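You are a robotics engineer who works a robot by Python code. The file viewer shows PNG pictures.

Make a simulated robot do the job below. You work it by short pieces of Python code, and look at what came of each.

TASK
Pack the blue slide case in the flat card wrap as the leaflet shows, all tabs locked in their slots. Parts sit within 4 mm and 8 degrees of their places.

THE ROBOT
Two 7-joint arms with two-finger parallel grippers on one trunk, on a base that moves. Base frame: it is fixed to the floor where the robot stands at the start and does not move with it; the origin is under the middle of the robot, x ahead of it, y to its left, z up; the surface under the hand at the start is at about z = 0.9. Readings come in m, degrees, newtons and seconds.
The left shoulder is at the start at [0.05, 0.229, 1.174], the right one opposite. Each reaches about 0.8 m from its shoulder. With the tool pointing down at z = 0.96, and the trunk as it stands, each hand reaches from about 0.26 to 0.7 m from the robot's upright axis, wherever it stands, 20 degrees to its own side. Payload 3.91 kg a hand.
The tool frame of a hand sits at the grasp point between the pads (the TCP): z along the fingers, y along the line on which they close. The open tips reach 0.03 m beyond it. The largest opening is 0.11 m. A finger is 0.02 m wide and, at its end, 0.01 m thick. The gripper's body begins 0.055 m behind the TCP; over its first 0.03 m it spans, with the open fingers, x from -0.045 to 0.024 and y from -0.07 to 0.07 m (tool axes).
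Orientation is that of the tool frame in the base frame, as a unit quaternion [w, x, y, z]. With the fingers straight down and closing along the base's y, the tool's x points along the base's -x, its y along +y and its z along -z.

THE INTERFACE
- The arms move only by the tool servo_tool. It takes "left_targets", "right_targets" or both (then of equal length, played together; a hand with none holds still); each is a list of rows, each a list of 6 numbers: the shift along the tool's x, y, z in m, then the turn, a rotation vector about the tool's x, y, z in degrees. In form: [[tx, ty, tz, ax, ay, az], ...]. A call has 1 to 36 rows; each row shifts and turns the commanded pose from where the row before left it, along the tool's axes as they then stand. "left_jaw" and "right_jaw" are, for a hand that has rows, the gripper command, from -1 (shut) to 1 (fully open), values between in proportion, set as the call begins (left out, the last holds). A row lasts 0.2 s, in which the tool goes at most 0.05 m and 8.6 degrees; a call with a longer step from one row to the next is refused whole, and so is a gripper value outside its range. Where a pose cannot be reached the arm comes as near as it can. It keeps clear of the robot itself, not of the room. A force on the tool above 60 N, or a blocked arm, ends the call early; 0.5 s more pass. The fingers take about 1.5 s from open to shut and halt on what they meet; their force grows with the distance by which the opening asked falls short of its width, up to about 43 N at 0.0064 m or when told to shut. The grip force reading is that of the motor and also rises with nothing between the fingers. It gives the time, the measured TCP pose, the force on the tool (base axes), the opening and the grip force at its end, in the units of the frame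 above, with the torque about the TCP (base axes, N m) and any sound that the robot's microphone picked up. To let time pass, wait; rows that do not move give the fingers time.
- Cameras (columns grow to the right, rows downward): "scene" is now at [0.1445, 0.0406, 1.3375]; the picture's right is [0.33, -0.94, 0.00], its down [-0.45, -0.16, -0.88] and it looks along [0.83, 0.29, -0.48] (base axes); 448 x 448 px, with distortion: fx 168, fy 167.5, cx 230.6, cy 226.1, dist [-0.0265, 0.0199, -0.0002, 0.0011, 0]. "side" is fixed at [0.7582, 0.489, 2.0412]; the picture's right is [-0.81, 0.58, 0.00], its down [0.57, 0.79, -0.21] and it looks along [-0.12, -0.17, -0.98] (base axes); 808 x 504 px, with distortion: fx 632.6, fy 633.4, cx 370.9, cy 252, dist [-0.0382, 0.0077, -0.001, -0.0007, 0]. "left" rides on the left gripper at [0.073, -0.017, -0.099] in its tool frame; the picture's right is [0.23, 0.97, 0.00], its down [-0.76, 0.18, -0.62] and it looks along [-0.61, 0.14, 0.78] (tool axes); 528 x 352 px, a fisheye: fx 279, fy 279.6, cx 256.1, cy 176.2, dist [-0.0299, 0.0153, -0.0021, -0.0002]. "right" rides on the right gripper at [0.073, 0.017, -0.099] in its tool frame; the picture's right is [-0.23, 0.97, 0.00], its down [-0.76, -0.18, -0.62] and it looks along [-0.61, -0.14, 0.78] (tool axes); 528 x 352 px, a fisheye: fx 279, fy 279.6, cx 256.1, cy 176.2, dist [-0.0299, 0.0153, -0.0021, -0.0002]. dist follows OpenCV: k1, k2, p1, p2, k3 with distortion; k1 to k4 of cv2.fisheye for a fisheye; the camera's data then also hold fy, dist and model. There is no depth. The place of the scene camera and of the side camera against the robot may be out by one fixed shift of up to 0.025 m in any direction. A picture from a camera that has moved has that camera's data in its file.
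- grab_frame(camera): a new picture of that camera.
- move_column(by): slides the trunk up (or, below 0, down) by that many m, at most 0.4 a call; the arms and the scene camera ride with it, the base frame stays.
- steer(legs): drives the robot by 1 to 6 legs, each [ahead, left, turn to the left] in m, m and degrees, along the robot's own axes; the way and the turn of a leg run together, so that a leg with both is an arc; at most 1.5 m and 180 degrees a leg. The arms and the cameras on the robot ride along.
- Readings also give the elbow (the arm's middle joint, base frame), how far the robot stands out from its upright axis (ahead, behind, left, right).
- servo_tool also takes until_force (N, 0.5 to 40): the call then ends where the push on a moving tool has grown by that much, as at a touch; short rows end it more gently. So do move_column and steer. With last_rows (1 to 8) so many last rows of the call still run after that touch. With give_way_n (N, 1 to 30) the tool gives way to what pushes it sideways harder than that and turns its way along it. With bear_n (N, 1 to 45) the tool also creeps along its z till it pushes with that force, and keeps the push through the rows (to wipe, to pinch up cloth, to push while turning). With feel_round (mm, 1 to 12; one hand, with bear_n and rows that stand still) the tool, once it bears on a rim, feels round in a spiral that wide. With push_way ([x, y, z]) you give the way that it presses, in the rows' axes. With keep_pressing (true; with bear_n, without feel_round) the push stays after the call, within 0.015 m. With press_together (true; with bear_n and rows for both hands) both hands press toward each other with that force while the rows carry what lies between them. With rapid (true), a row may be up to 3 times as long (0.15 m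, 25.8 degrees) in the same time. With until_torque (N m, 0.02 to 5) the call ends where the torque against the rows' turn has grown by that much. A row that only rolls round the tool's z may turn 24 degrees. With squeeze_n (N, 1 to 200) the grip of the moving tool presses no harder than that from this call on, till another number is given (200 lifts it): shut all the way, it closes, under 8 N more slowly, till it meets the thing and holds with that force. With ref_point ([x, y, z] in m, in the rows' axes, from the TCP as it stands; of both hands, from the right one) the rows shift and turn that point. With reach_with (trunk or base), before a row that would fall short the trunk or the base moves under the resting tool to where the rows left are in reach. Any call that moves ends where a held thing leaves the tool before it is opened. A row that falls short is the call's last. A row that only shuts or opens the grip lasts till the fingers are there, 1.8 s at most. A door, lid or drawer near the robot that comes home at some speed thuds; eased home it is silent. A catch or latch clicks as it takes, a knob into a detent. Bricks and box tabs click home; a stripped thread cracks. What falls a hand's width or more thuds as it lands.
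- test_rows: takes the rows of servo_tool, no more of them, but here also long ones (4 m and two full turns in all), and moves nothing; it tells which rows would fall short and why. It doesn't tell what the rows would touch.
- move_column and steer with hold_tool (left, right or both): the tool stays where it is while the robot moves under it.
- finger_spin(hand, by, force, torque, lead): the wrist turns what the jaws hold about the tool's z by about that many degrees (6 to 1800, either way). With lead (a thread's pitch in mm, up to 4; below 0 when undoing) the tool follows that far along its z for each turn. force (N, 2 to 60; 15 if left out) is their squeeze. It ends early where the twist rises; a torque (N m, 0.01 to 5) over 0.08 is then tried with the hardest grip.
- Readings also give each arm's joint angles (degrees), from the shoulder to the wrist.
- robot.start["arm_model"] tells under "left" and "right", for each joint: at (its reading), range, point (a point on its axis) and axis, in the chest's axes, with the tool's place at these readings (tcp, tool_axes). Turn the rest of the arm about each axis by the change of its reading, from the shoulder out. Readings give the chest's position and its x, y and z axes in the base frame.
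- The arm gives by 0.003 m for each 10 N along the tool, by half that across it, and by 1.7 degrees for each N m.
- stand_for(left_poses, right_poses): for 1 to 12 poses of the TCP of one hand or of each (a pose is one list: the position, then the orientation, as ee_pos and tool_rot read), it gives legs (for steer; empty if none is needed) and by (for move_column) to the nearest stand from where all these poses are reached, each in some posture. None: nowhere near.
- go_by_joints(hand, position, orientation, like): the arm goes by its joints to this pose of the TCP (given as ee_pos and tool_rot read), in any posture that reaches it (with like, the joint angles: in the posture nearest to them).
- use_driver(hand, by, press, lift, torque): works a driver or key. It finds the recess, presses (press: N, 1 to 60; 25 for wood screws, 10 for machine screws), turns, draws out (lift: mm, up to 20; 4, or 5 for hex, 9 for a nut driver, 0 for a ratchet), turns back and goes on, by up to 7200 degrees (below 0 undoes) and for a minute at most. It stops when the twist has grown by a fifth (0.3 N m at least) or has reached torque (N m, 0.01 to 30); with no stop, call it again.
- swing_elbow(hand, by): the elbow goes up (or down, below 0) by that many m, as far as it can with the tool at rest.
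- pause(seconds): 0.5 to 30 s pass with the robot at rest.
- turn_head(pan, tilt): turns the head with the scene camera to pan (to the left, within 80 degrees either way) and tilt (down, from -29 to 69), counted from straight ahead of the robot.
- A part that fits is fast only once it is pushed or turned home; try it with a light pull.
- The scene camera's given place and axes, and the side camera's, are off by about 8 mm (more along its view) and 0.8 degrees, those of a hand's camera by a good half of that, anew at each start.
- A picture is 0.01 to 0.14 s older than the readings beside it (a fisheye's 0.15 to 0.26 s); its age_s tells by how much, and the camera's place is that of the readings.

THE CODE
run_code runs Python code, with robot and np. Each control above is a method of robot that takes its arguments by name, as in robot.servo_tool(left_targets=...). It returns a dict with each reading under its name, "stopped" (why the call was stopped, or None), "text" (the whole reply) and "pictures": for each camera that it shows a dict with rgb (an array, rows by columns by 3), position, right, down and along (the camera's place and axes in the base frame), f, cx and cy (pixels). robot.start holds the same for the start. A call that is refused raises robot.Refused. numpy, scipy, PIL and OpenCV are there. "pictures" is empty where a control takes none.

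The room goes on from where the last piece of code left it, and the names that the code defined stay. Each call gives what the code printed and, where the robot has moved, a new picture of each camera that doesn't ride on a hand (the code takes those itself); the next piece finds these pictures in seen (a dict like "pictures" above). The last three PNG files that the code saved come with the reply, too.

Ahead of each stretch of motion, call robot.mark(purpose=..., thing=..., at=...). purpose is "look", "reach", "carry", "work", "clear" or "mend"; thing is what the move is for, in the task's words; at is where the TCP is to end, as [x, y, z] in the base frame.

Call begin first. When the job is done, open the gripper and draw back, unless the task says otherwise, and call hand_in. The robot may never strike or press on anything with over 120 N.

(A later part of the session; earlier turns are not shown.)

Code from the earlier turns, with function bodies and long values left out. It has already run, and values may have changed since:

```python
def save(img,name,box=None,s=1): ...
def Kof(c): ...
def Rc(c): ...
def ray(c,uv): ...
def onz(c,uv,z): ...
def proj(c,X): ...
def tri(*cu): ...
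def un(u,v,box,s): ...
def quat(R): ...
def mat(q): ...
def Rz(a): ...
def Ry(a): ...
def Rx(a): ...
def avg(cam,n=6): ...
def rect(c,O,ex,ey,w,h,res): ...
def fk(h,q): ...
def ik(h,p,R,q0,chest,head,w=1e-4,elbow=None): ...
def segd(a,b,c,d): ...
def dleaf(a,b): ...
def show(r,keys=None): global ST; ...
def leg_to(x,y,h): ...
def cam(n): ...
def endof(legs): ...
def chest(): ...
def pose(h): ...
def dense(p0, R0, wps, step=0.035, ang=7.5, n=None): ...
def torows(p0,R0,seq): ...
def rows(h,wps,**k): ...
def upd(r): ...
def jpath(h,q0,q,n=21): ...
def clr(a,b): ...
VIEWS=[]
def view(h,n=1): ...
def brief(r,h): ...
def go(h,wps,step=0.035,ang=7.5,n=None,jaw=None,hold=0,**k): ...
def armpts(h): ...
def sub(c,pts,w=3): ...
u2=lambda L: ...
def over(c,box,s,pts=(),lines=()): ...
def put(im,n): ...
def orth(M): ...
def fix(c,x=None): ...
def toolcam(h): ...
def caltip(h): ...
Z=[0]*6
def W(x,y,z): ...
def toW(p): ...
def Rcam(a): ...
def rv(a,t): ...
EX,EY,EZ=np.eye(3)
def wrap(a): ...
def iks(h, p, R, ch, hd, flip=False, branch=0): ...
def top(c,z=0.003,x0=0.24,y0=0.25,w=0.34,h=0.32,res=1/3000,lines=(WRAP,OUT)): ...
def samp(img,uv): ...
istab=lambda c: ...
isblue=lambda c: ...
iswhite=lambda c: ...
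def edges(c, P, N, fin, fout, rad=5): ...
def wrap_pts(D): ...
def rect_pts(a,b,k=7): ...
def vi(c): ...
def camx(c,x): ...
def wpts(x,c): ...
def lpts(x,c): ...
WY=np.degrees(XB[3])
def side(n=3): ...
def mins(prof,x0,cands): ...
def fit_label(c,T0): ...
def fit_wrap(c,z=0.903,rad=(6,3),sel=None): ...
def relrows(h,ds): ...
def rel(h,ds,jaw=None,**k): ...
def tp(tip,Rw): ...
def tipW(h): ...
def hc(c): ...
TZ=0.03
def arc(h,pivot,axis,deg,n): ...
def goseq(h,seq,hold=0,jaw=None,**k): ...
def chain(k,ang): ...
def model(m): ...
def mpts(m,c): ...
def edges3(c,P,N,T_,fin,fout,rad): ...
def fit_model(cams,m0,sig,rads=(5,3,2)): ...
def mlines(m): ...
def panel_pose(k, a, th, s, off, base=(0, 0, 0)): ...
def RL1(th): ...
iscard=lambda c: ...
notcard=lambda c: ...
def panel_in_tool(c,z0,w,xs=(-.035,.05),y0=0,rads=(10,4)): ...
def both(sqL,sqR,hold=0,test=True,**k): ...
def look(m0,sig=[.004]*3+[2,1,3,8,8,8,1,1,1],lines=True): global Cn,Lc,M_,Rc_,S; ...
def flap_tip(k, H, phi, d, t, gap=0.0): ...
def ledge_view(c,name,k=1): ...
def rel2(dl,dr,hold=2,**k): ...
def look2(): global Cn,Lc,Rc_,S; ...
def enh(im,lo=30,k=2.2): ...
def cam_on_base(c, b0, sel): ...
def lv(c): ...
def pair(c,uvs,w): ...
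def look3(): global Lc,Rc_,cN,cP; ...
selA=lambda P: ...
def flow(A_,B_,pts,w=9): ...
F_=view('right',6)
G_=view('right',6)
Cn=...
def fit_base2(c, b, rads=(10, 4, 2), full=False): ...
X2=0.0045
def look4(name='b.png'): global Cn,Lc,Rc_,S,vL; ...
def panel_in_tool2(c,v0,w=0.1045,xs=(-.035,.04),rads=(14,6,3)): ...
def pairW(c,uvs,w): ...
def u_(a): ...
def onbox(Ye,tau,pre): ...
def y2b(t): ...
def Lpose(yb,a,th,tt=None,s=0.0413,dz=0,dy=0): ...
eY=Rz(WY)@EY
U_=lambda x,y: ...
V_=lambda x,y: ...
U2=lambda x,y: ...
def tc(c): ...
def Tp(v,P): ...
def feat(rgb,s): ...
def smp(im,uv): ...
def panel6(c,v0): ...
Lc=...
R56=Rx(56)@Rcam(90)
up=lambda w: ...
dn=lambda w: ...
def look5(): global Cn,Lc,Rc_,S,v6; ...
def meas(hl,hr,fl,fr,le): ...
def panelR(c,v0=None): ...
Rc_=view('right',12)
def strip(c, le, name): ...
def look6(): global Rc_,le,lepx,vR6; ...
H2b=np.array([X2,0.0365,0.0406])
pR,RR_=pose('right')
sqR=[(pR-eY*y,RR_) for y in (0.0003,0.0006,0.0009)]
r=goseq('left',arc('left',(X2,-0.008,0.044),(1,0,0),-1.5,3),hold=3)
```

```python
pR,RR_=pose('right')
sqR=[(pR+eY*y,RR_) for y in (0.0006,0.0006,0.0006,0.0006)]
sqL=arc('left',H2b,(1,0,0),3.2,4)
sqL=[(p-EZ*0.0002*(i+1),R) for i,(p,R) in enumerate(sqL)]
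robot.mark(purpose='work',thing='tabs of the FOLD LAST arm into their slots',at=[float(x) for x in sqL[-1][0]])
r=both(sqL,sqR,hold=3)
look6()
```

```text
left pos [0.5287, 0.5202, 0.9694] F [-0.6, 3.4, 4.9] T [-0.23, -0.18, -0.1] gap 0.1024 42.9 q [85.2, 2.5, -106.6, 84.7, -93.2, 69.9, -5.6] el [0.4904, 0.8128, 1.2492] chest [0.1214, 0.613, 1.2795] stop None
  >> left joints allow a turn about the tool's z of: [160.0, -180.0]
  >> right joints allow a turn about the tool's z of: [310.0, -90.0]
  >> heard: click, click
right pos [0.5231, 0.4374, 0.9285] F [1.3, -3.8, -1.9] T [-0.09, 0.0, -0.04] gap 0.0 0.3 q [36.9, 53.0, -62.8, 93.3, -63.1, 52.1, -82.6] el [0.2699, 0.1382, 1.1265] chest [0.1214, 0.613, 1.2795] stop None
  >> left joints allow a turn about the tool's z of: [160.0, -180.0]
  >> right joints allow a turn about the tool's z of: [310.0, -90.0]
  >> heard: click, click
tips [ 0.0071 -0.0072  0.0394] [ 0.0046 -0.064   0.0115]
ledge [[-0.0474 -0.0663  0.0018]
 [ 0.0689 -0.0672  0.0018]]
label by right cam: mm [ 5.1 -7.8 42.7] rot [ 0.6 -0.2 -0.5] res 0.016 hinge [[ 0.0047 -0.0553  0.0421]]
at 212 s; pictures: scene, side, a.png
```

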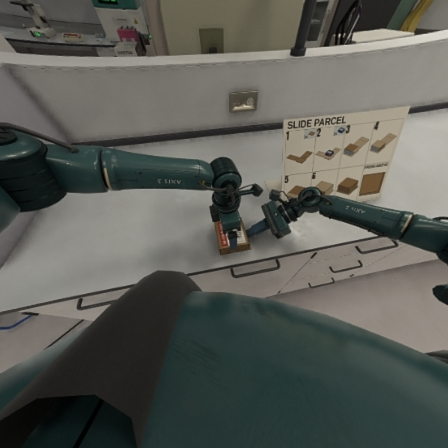

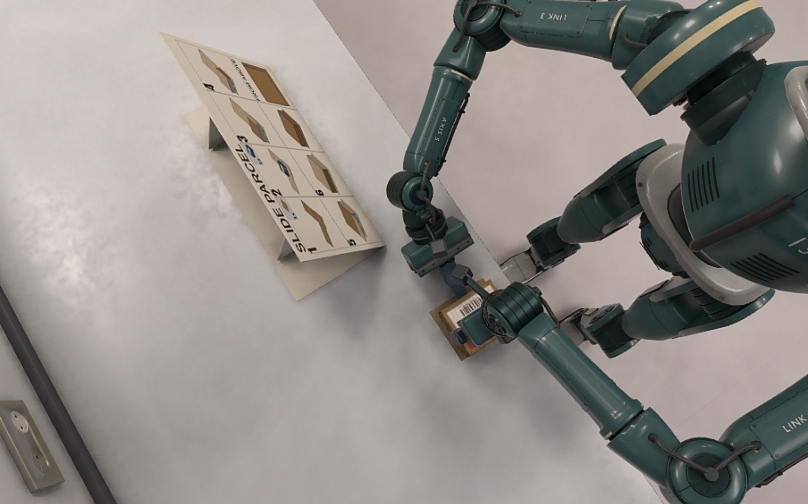

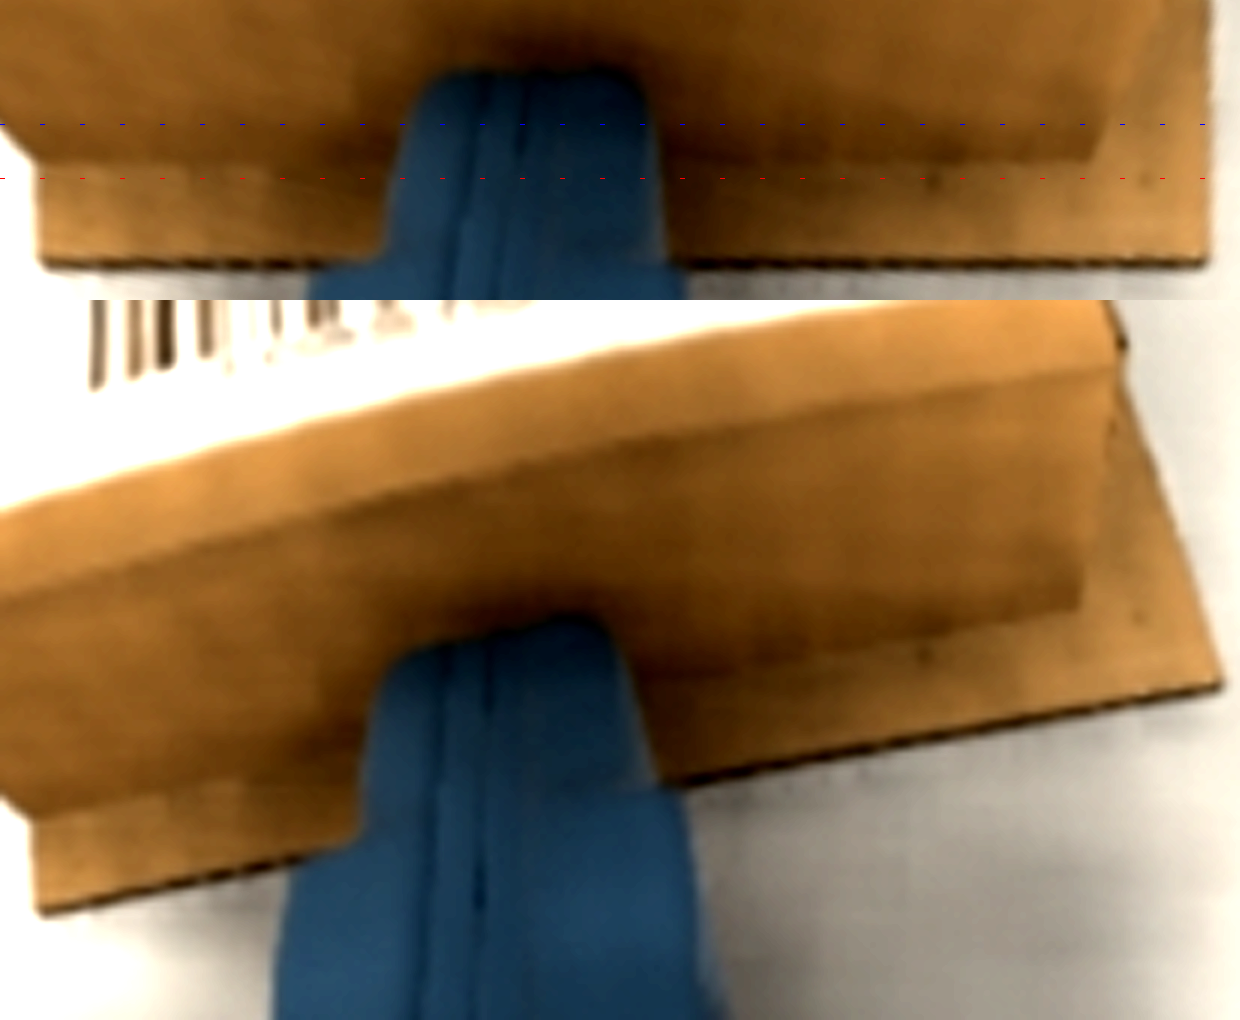

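```python
pR,RR_=pose('right');t0=tipW('right')
end=tp((-0.02,-0.108,0.068),R56)
sqR=[(pR-eY*0.005,RR_),(pR-eY*0.014+EZ*0.006,RR_)]
sqR+=dense(*sqR[-1],[end],n=3)
print([round(float(clr(p,R)),3) for p,R in sqR])
sqL=arc('left',(X2,-0.055,0.041),(1,0,0),-0.6,1)*5
robot.mark(purpose='clear',thing='flap of the FOLD LAST arm',at=[float(x) for x in end[0]])
r=both(sqL,sqR,hold=2)
look5()
put(enh(over(Rc_,(130,0,430,200),3.6),15,1.8),'a.png')
sq=arc('left',(0.005,-0.008,0),(0,0,1),-90,14)
print(robot.test_rows(left_targets=torows(*pose('left'),sq))['text'])
```

```text
[0.048, 0.039, 0.036, 0.042, 0.053]
left pos [0.5286, 0.5202, 0.9691] F [-0.2, 2.1, 5.6] T [-0.01, 0.02, 0.01] gap 0.1024 42.7 q [85.2, 2.5, -106.6, 84.8, -93.3, 69.8, -5.6] el [0.4916, 0.8139, 1.2503] chest [0.1213, 0.6134, 1.2795] stop None
  >> left joints allow a turn about the tool's z of: [160.0, -180.0]
  >> right joints allow a turn about the tool's z of: [290.0, -90.0]
right pos [0.4967, 0.396, 0.9863] F [0.5, -0.1, -0.7] T [0.02, 0.01, -0.01] gap 0.0 0.1 q [35.6, 65.0, -57.9, 103.1, -56.4, 55.0, -82.5] el [0.2315, 0.1021, 1.1651] chest [0.1213, 0.6134, 1.2795] stop None
  >> left joints allow a turn about the tool's z of: [160.0, -180.0]
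  >> right joints allow a turn about the tool's z of: [290.0, -90.0]
tips [ 0.007  -0.0073  0.0391] [-0.0202 -0.106   0.0698]
panel in left tool: mm [ 0.2  0.3 25.8] rot [ 0.3 -3.4  0.2] res 0.008
left tool [-3.1 -0.2 -0.3] [ 0.007  -0.0073  0.0391]
every row is in reach
at 214 s; pictures: scene, side, b.png, c.png, a.png
```

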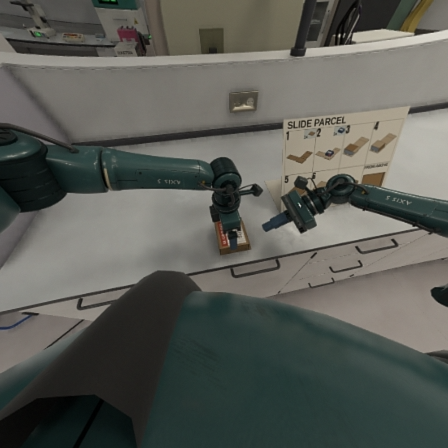

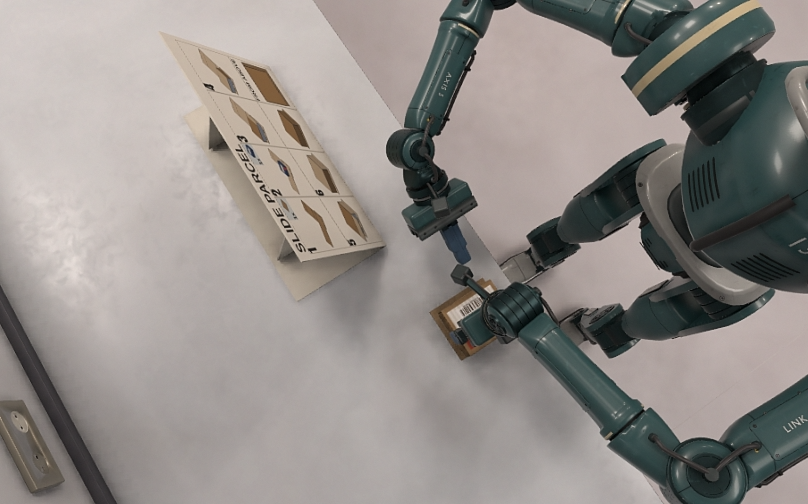

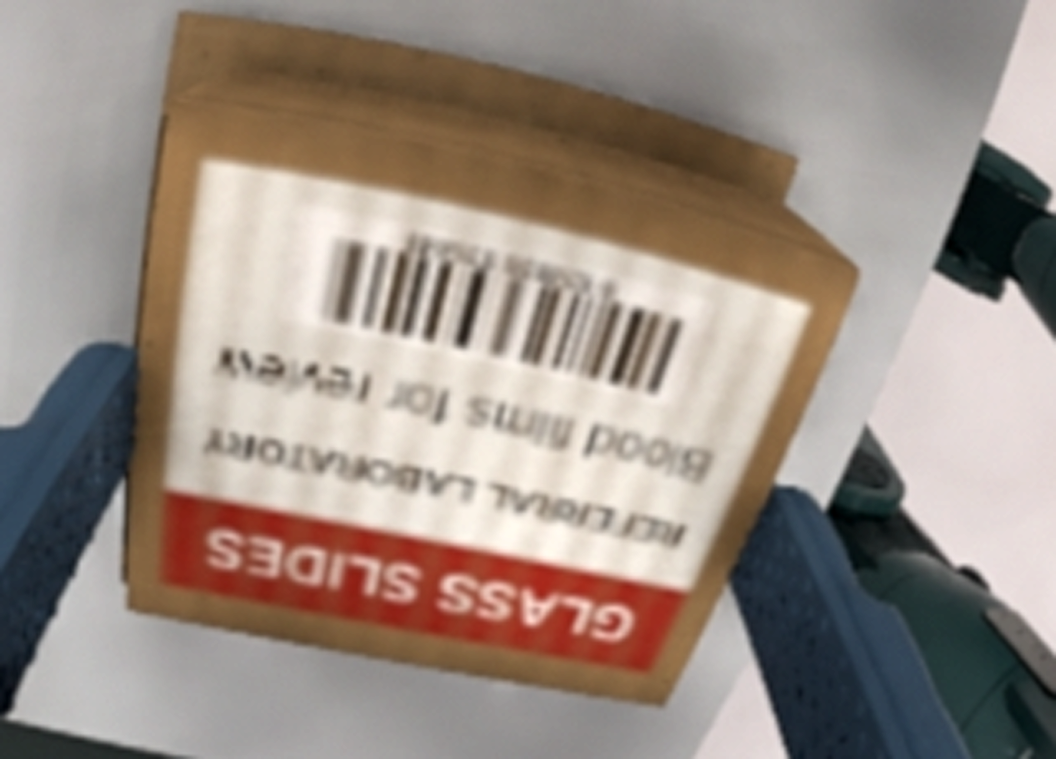

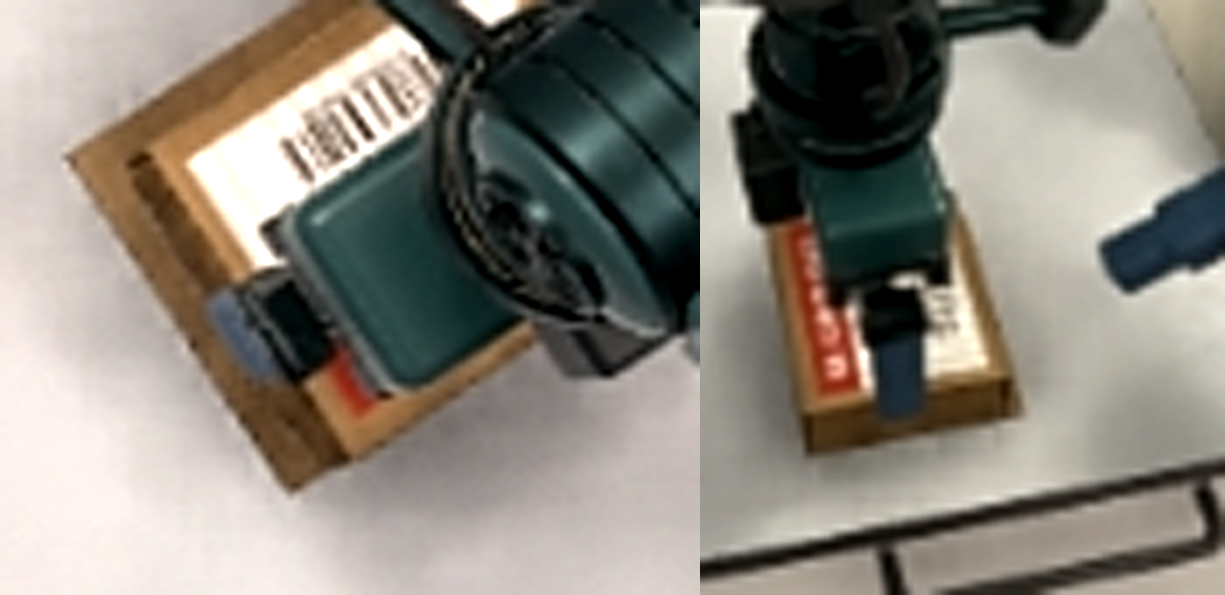

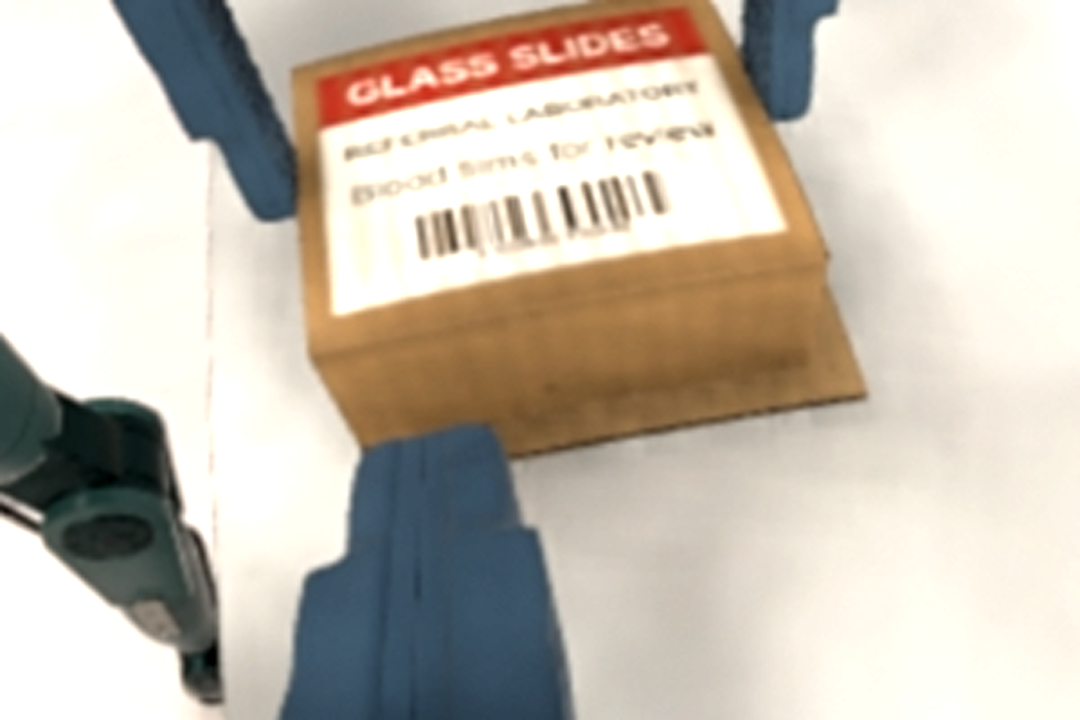

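```python
pL,RL_=pose('left')
sq=[(pL-EZ*0.0022,RL_)]+[(p-EZ*0.0022+eY*0.006*(i+1)/12,R) for i,(p,R) in enumerate(arc('left',(0.005,-0.008,0),(0,0,1),-89.7,12))]
robot.mark(purpose='carry',thing='packed parcel, back to how the wrap lay',at=[float(x) for x in sq[-1][0]])
r=goseq('left',sq,hold=2)
look5()
put(enh(over(Rc_,(130,0,430,200),3.6),15,1.8),'a.png')
```

```text
left pos [0.5286, 0.5198, 0.9691] F [-2.2, -1.2, 10.6] T [0.19, 0.07, 0.29] gap 0.1024 43.2 q [84.7, 0.4, -106.1, 80.3, -89.4, 73.5, -98.0] el [0.491, 0.805, 1.2432] chest [0.1209, 0.6131, 1.2795] stop None
  >> left joints allow a turn about the tool's z of: [70.0, -270.0]
tip [ 0.0053 -0.0062  0.0391]
panel in left tool: mm [ 0.2  0.3 25.8] rot [ 0.3 -3.4  0.2] res 0.009
left tool [ -2.6   2.3 -89.4] [ 0.0053 -0.0062  0.0391]
at 217 s; pictures: scene, side, b.png, c.png, a.png
```

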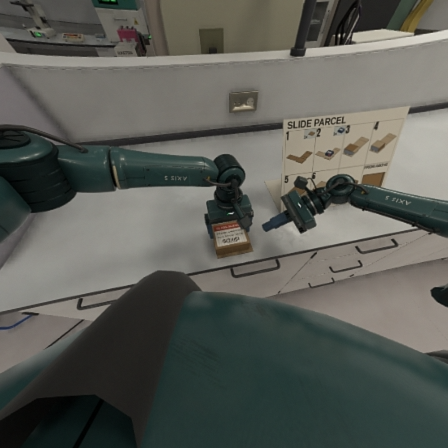

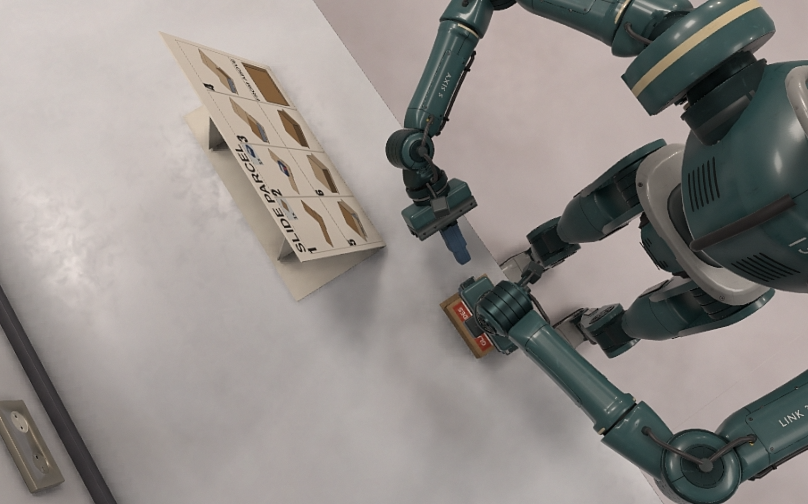

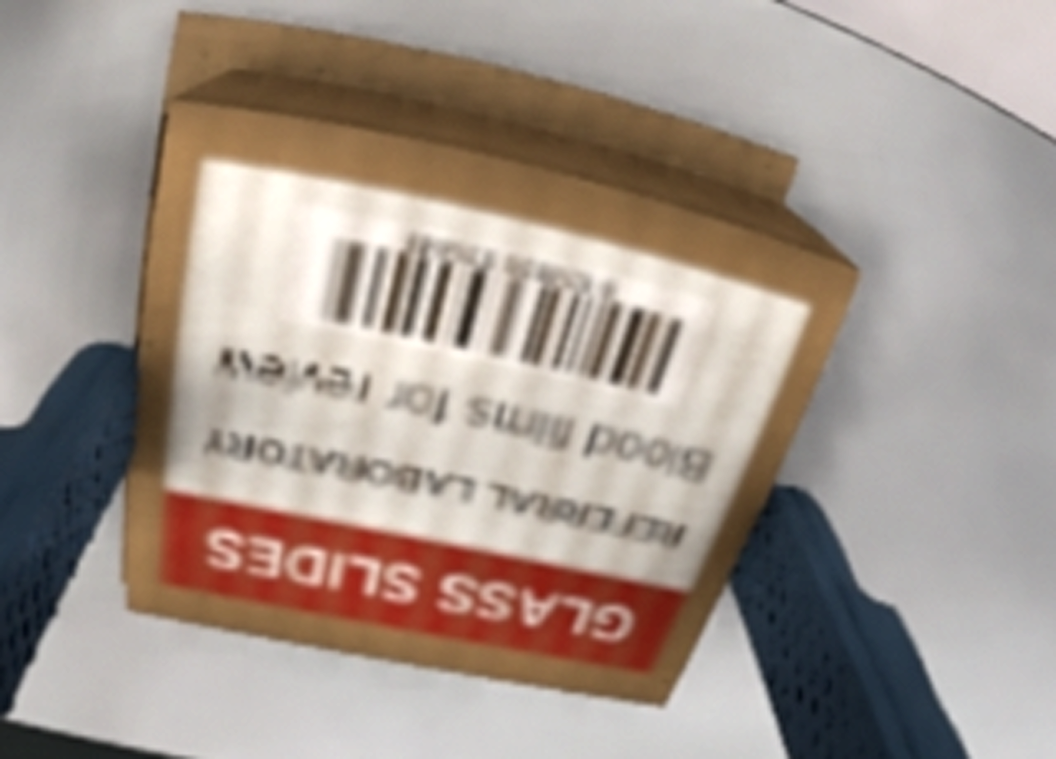

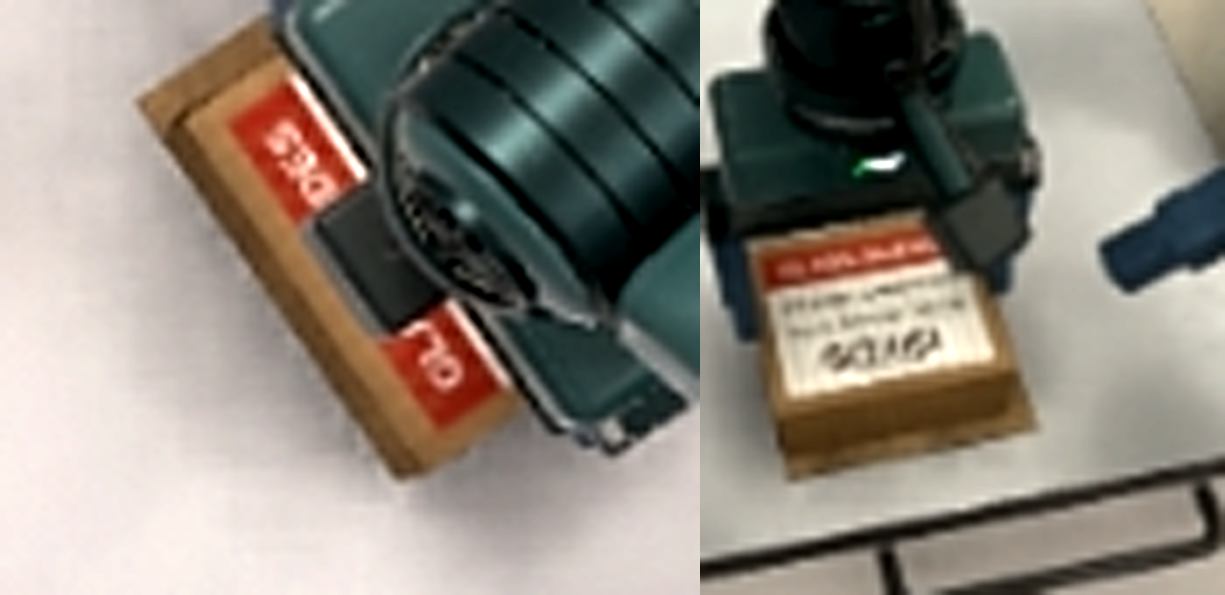

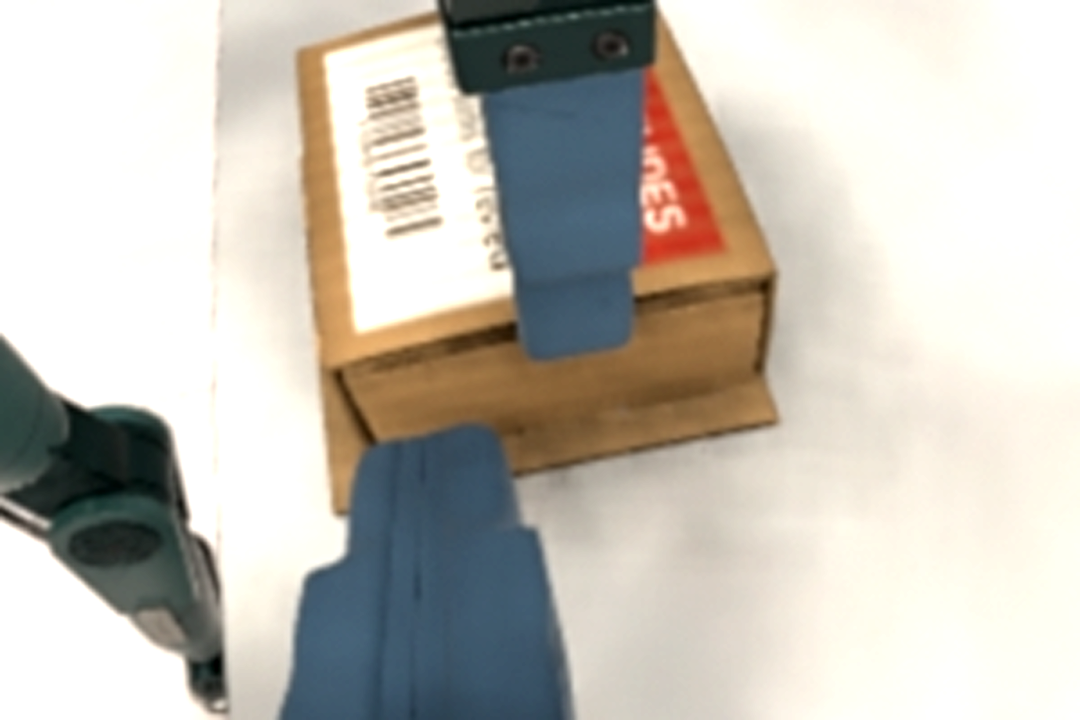

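```python
R_held=view('right',10);L_held=Lc;C_held=Cn
robot.mark(purpose='clear',thing='packed parcel',at=[float(x) for x in pose('left')[0]+EZ*0.003])
r=rel('left',[(-0.0004,-0.0003,0.003)])
r=robot.servo_tool(left_targets=[Z],left_jaw=1.0);brief(r,'left')
look5()
put(enh(over(Rc_,(130,0,430,200),3.6),15,1.8),'a.png')
```

```text
left pos [0.5283, 0.52, 0.9691] F [0.7, -1.4, 6.1] T [0.12, -0.01, 0.04] gap 0.1024 43.1 q [84.7, 0.6, -106.1, 80.6, -89.4, 73.5, -98.1] el [0.4937, 0.8045, 1.246] chest [0.1215, 0.6127, 1.2794] stop None
  >> left joints allow a turn about the tool's z of: [70.0, -270.0]
left pos [0.527, 0.5201, 0.9679] F [0.1, -0.1, 0.4] T [0.01, 0.02, 0.0] gap 0.11 0.2 q [84.7, 0.5, -106.1, 80.7, -89.5, 73.5, -98.2] el [0.4937, 0.8045, 1.246] chest [0.1216, 0.613, 1.2795] stop None
  >> left joints allow a turn about the tool's z of: [70.0, -270.0]
panel in left tool: mm [-0.   0.4 26.1] rot [ 0.3 -3.5  0.2] res 0.009
left tool [ -2.7   2.4 -90. ] [ 0.0037 -0.006   0.0379]
at 218 s; pictures: scene, side, b.png, c.png, a.png
```

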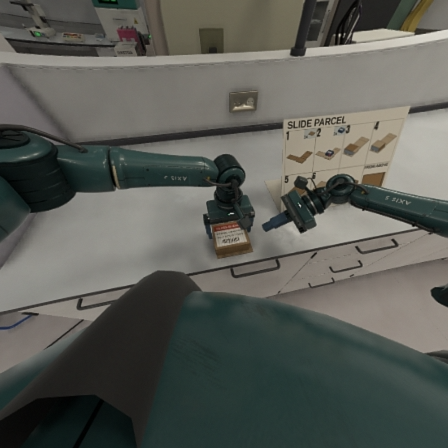

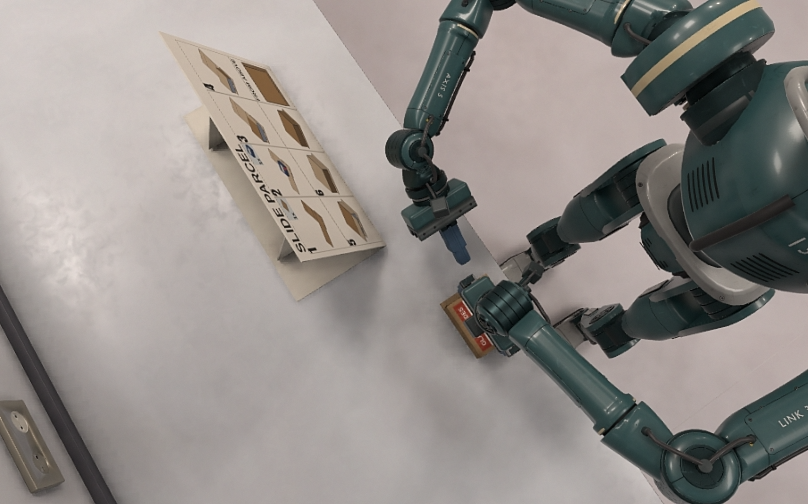

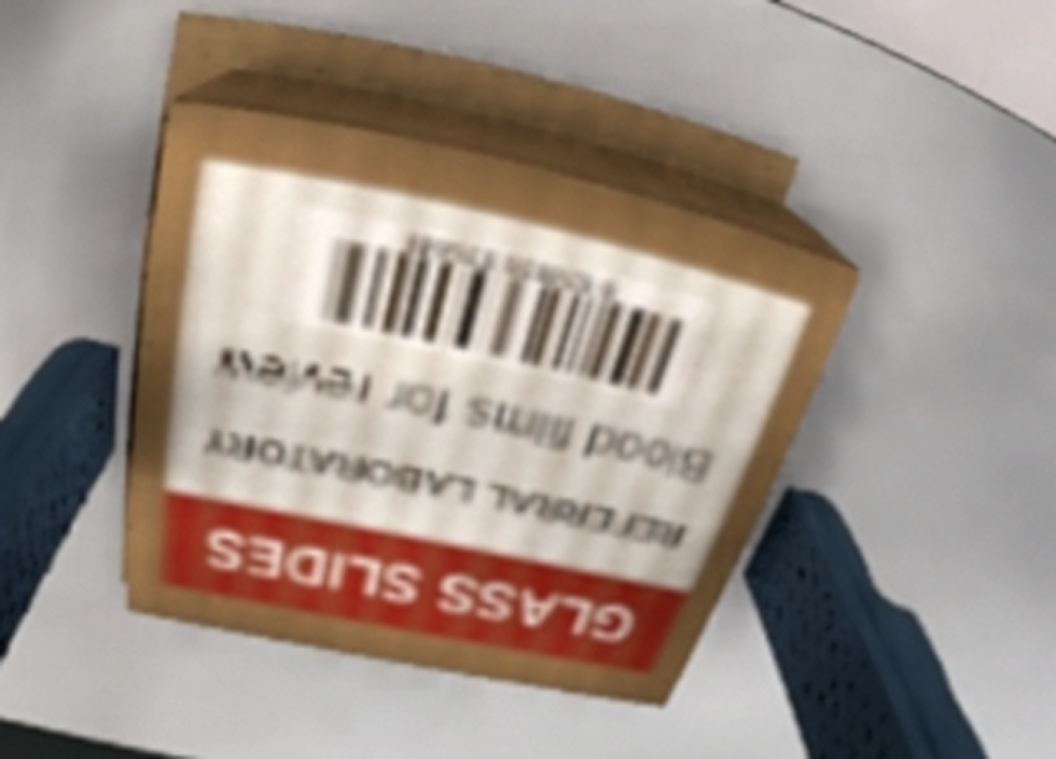

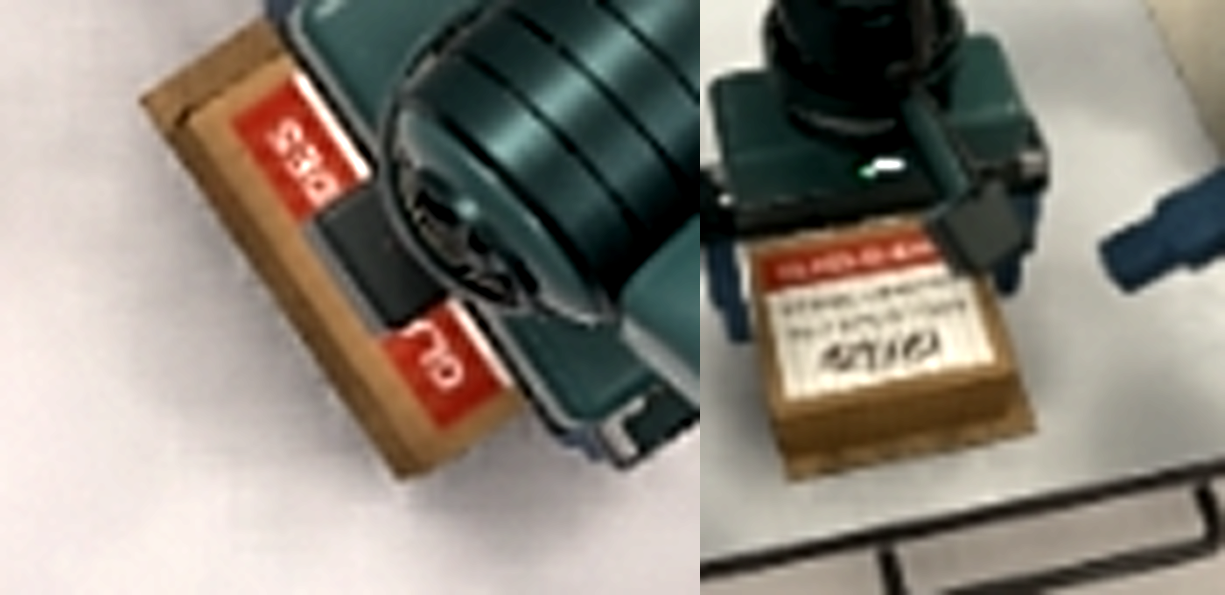

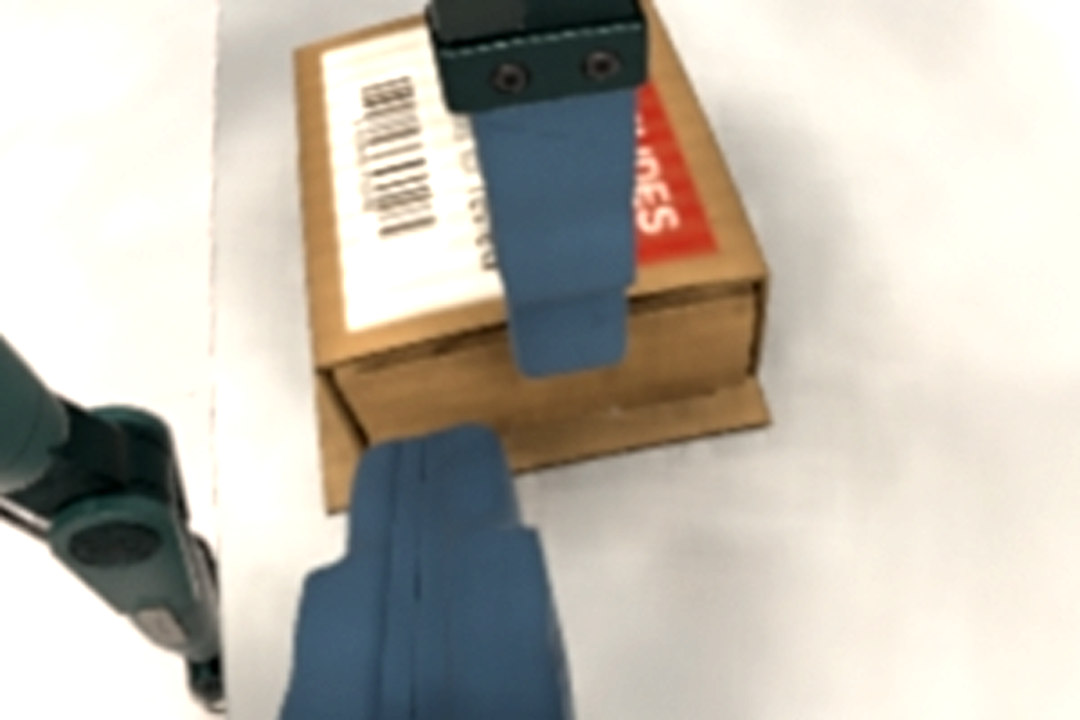

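```python
pL,RL_=pose('left');pR,RR_=pose('right');eX=Rz(WY)@EX
sqL=[(pL+EZ*z,RL_) for z in (0.008,0.022,0.04)]
sqR=[(pR+EZ*z,RR_) for z in (0.003,0.006,0.01)]
robot.mark(purpose='clear',thing='packed parcel',at=[float(x) for x in pL+EZ*0.13+eY*0.08])
r=both(sqL,sqR,right_jaw=1.0)
Rc_=view('right',12);Lc=view('left',8)
put(enh(over(Rc_,(180,20,380,160),5.4),25,2.0),'a.png');put(enh(over(Lc,(150,0,400,170),4.2),15,2.0),'b.png')
```

```text
left pos [0.5287, 0.5232, 1.0085] F [0.3, -0.2, -0.4] T [-0.01, -0.02, -0.01] gap 0.11 0.1 q [88.5, 2.0, -103.2, 83.4, -86.7, 76.8, -97.7] el [0.4929, 0.81, 1.2677] chest [0.1216, 0.6131, 1.2795] stop None
  >> left joints allow a turn about the tool's z of: [70.0, -270.0]
  >> right joints allow a turn about the tool's z of: [290.0, -90.0]
right pos [0.4978, 0.3957, 0.9944] F [-0.3, 0.4, -0.4] T [0.02, -0.03, -0.03] gap 0.0691 1.6 q [36.2, 65.6, -57.5, 104.1, -56.2, 55.4, -81.5] el [0.2303, 0.1018, 1.172] chest [0.1216, 0.6131, 1.2795] stop None
  >> left joints allow a turn about the tool's z of: [70.0, -270.0]
  >> right joints allow a turn about the tool's z of: [290.0, -90.0]
tips [ 0.0052 -0.0028  0.0785] [-0.0191 -0.1062  0.078 ]
at 220 s; pictures: scene, side, a.png, b.png
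```

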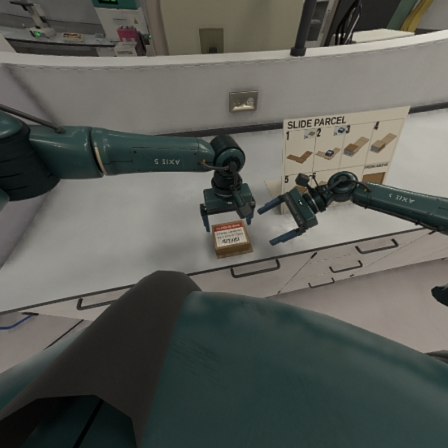

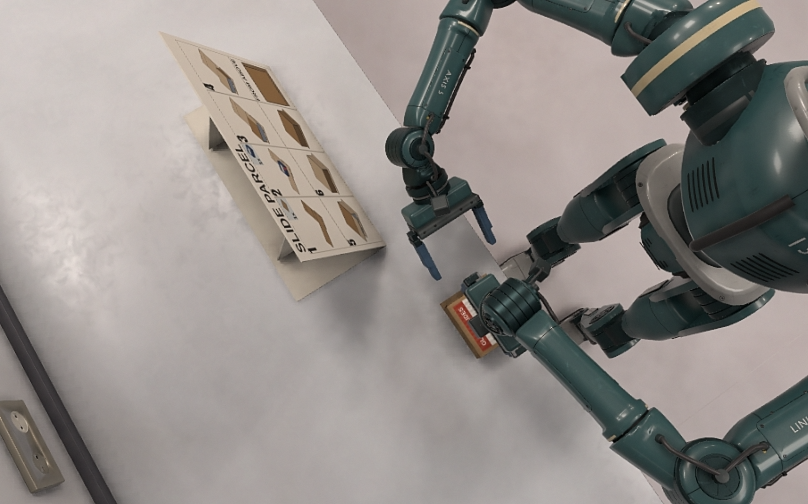

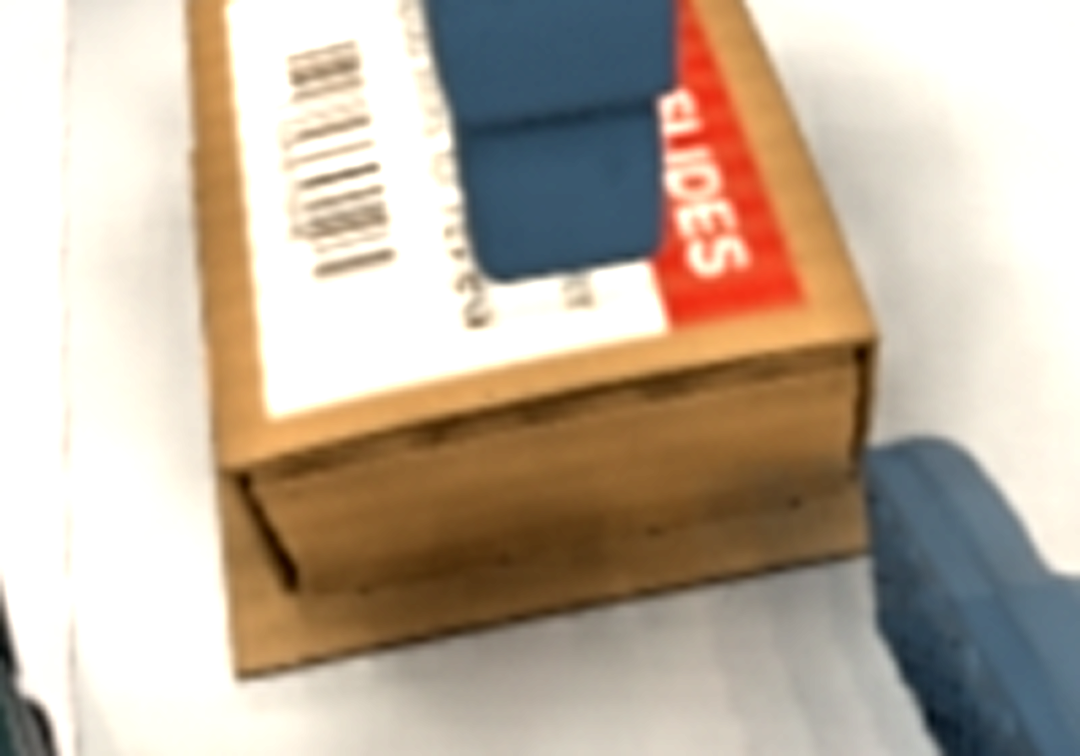

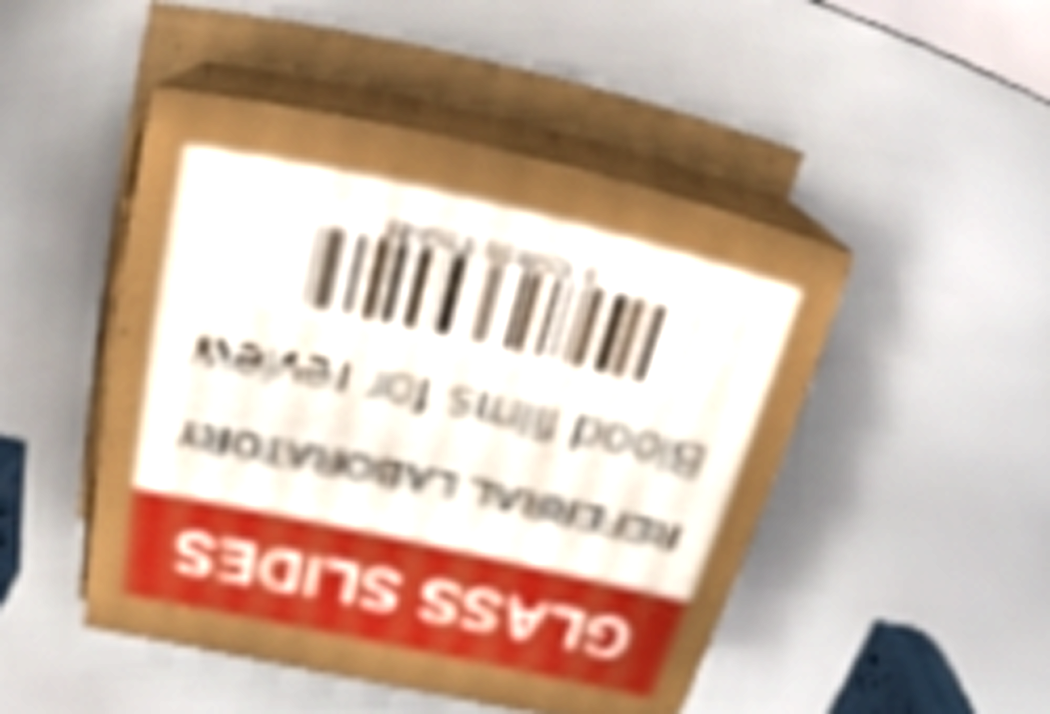

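```python
Rc_=view('right',12)
rv_=[v for v in VIEWS if v['hand']=='right']
for i,v in enumerate(rv_):
    p,R=v['tcp'];print(i,toW(p+TZ*R[:,2]),round(float(np.degrees(np.arccos(-R[2,2])))),[k for k in ('E_','F_','G_','D_','C_') if globals()[k] is v])
put(enh(over(Rc_,(200,60,360,160),6.5),25,2.0),'a.png')
put(enh(over(G_,(130,0,430,200),3.6),25,2.0),'b.png')
put(enh(over(F_,(130,0,430,200),3.6),25,2.0),'c.png')
```

```text
0 [ 0.2179 -0.2384  0.4496] 29 []
1 [ 0.4228 -0.4712  0.1901] 17 []
2 [ 0.4386 -0.4737  0.1018] 17 []
3 [ 0.4507 -0.4672  0.0486] 17 []
4 [ 0.4533 -0.4658  0.0163] 17 []
5 [ 0.4532 -0.4659  0.0163] 17 []
6 [ 0.4205 -0.4657  0.1888] 17 []
7 [ 0.106  -0.0748  0.3268] 17 []
8 [-0.2932  0.1014  0.1499] 17 []
9 [-0.0004 -0.0217  0.1508] 17 []
10 [-0.0172  0.0004  0.026 ] 17 []
11 [-0.0198 -0.002   0.0185] 17 []
12 [0.0021 0.156  0.0087] 0 []
13 [0.0005 0.1574 0.0002] 0 []
14 [0.0005 0.1574 0.0002] 0 []
15 [0.0003 0.138  0.0585] 35 []
16 [0.0027 0.0736 0.0988] 90 []
17 [ 0.0005 -0.1132  0.0977] 62 []
18 [ 0.0024 -0.0674  0.0234] 58 []
19 [ 0.0026 -0.0693  0.0128] 53 []
20 [ 0.0034 -0.0642  0.0136] 53 []
21 [ 0.0036 -0.0642  0.0135] 54 []
22 [ 0.0017 -0.0648  0.012 ] 54 []
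23 [ 0.0017 -0.0648  0.012 ] 54 []
24 [ 0.0021 -0.0665  0.0105] 54 []
25 [ 0.0022 -0.0662  0.0102] 54 []
26 [ 0.0009 -0.1156  0.0765] 45 []
27 [ 0.004  -0.0669  0.0123] 54 []
28 [ 0.004  -0.0671  0.0131] 54 []
29 [ 0.0038 -0.0663  0.01  ] 54 []
30 [ 0.0035 -0.0663  0.0105] 54 []
31 [ 0.0027 -0.0713  0.0111] 54 []
32 [ 0.0051 -0.0509  0.0472] 73 []
33 [ 0.0038 -0.1059  0.0593] 65 []
34 [ 0.0036 -0.1047  0.0592] 65 []
35 [ 0.0035 -0.1046  0.0592] 65 ['C_']
36 [ 0.0068 -0.0484  0.0484] 74 ['D_']
37 [ 0.0055 -0.0502  0.0473] 72 ['E_']
38 [ 0.0053 -0.0494  0.0481] 72 ['F_']
39 [ 0.0034 -0.0501  0.0518] 72 ['G_']
40 [ 0.16   -0.0053  0.013 ] 0 []
41 [ 0.1604 -0.007   0.007 ] 0 []
42 [ 0.1607 -0.008   0.0005] 0 []
43 [ 0.1608 -0.0081  0.0004] 0 []
44 [0.0051 0.0719 0.1036] 90 []
45 [ 0.0037 -0.1053  0.0984] 62 []
46 [ 0.0057 -0.0963  0.0085] 60 []
47 [ 0.0067 -0.0867  0.0091] 60 []
48 [ 0.0024 -0.0089  0.0619] 80 []
49 [ 0.0033 -0.0002  0.0496] 81 []
50 [ 0.0037 -0.0002  0.0495] 81 []
51 [ 0.0037 -0.0002  0.0495] 81 []
52 [0.0054 0.0005 0.0481] 82 []
53 [0.0054 0.0005 0.048 ] 82 []
54 [ 0.0036 -0.0605  0.0523] 80 []
55 [ 0.0051 -0.0419  0.0615] 76 []
56 [ 0.0043 -0.0429  0.0522] 77 []
57 [ 0.0039 -0.0717  0.0243] 55 []
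58 [ 0.0059 -0.0692  0.0162] 56 []
59 [ 0.0052 -0.0616  0.0174] 56 []
60 [ 0.0052 -0.0616  0.0174] 56 []
61 [ 0.0047 -0.0624  0.0173] 56 []
62 [ 0.0048 -0.0612  0.016 ] 56 []
63 [ 0.0052 -0.0598  0.0151] 56 []
64 [ 0.005  -0.0618  0.0109] 56 []
65 [ 0.0055 -0.0618  0.0124] 56 []
66 [ 0.0065 -0.0617  0.0125] 56 []
67 [ 0.0062 -0.0634  0.0122] 56 []
68 [ 0.0046 -0.064   0.0115] 55 []
69 [-0.0202 -0.106   0.0698] 57 []
70 [-0.0204 -0.1059  0.0698] 57 []
71 [-0.0204 -0.1059  0.0698] 57 []
72 [-0.0198 -0.1061  0.0697] 57 []
73 [-0.0191 -0.1062  0.078 ] 57 []
74 [-0.0191 -0.1062  0.078 ] 57 []
at 220 s; pictures: a.png, b.png, c.png
```

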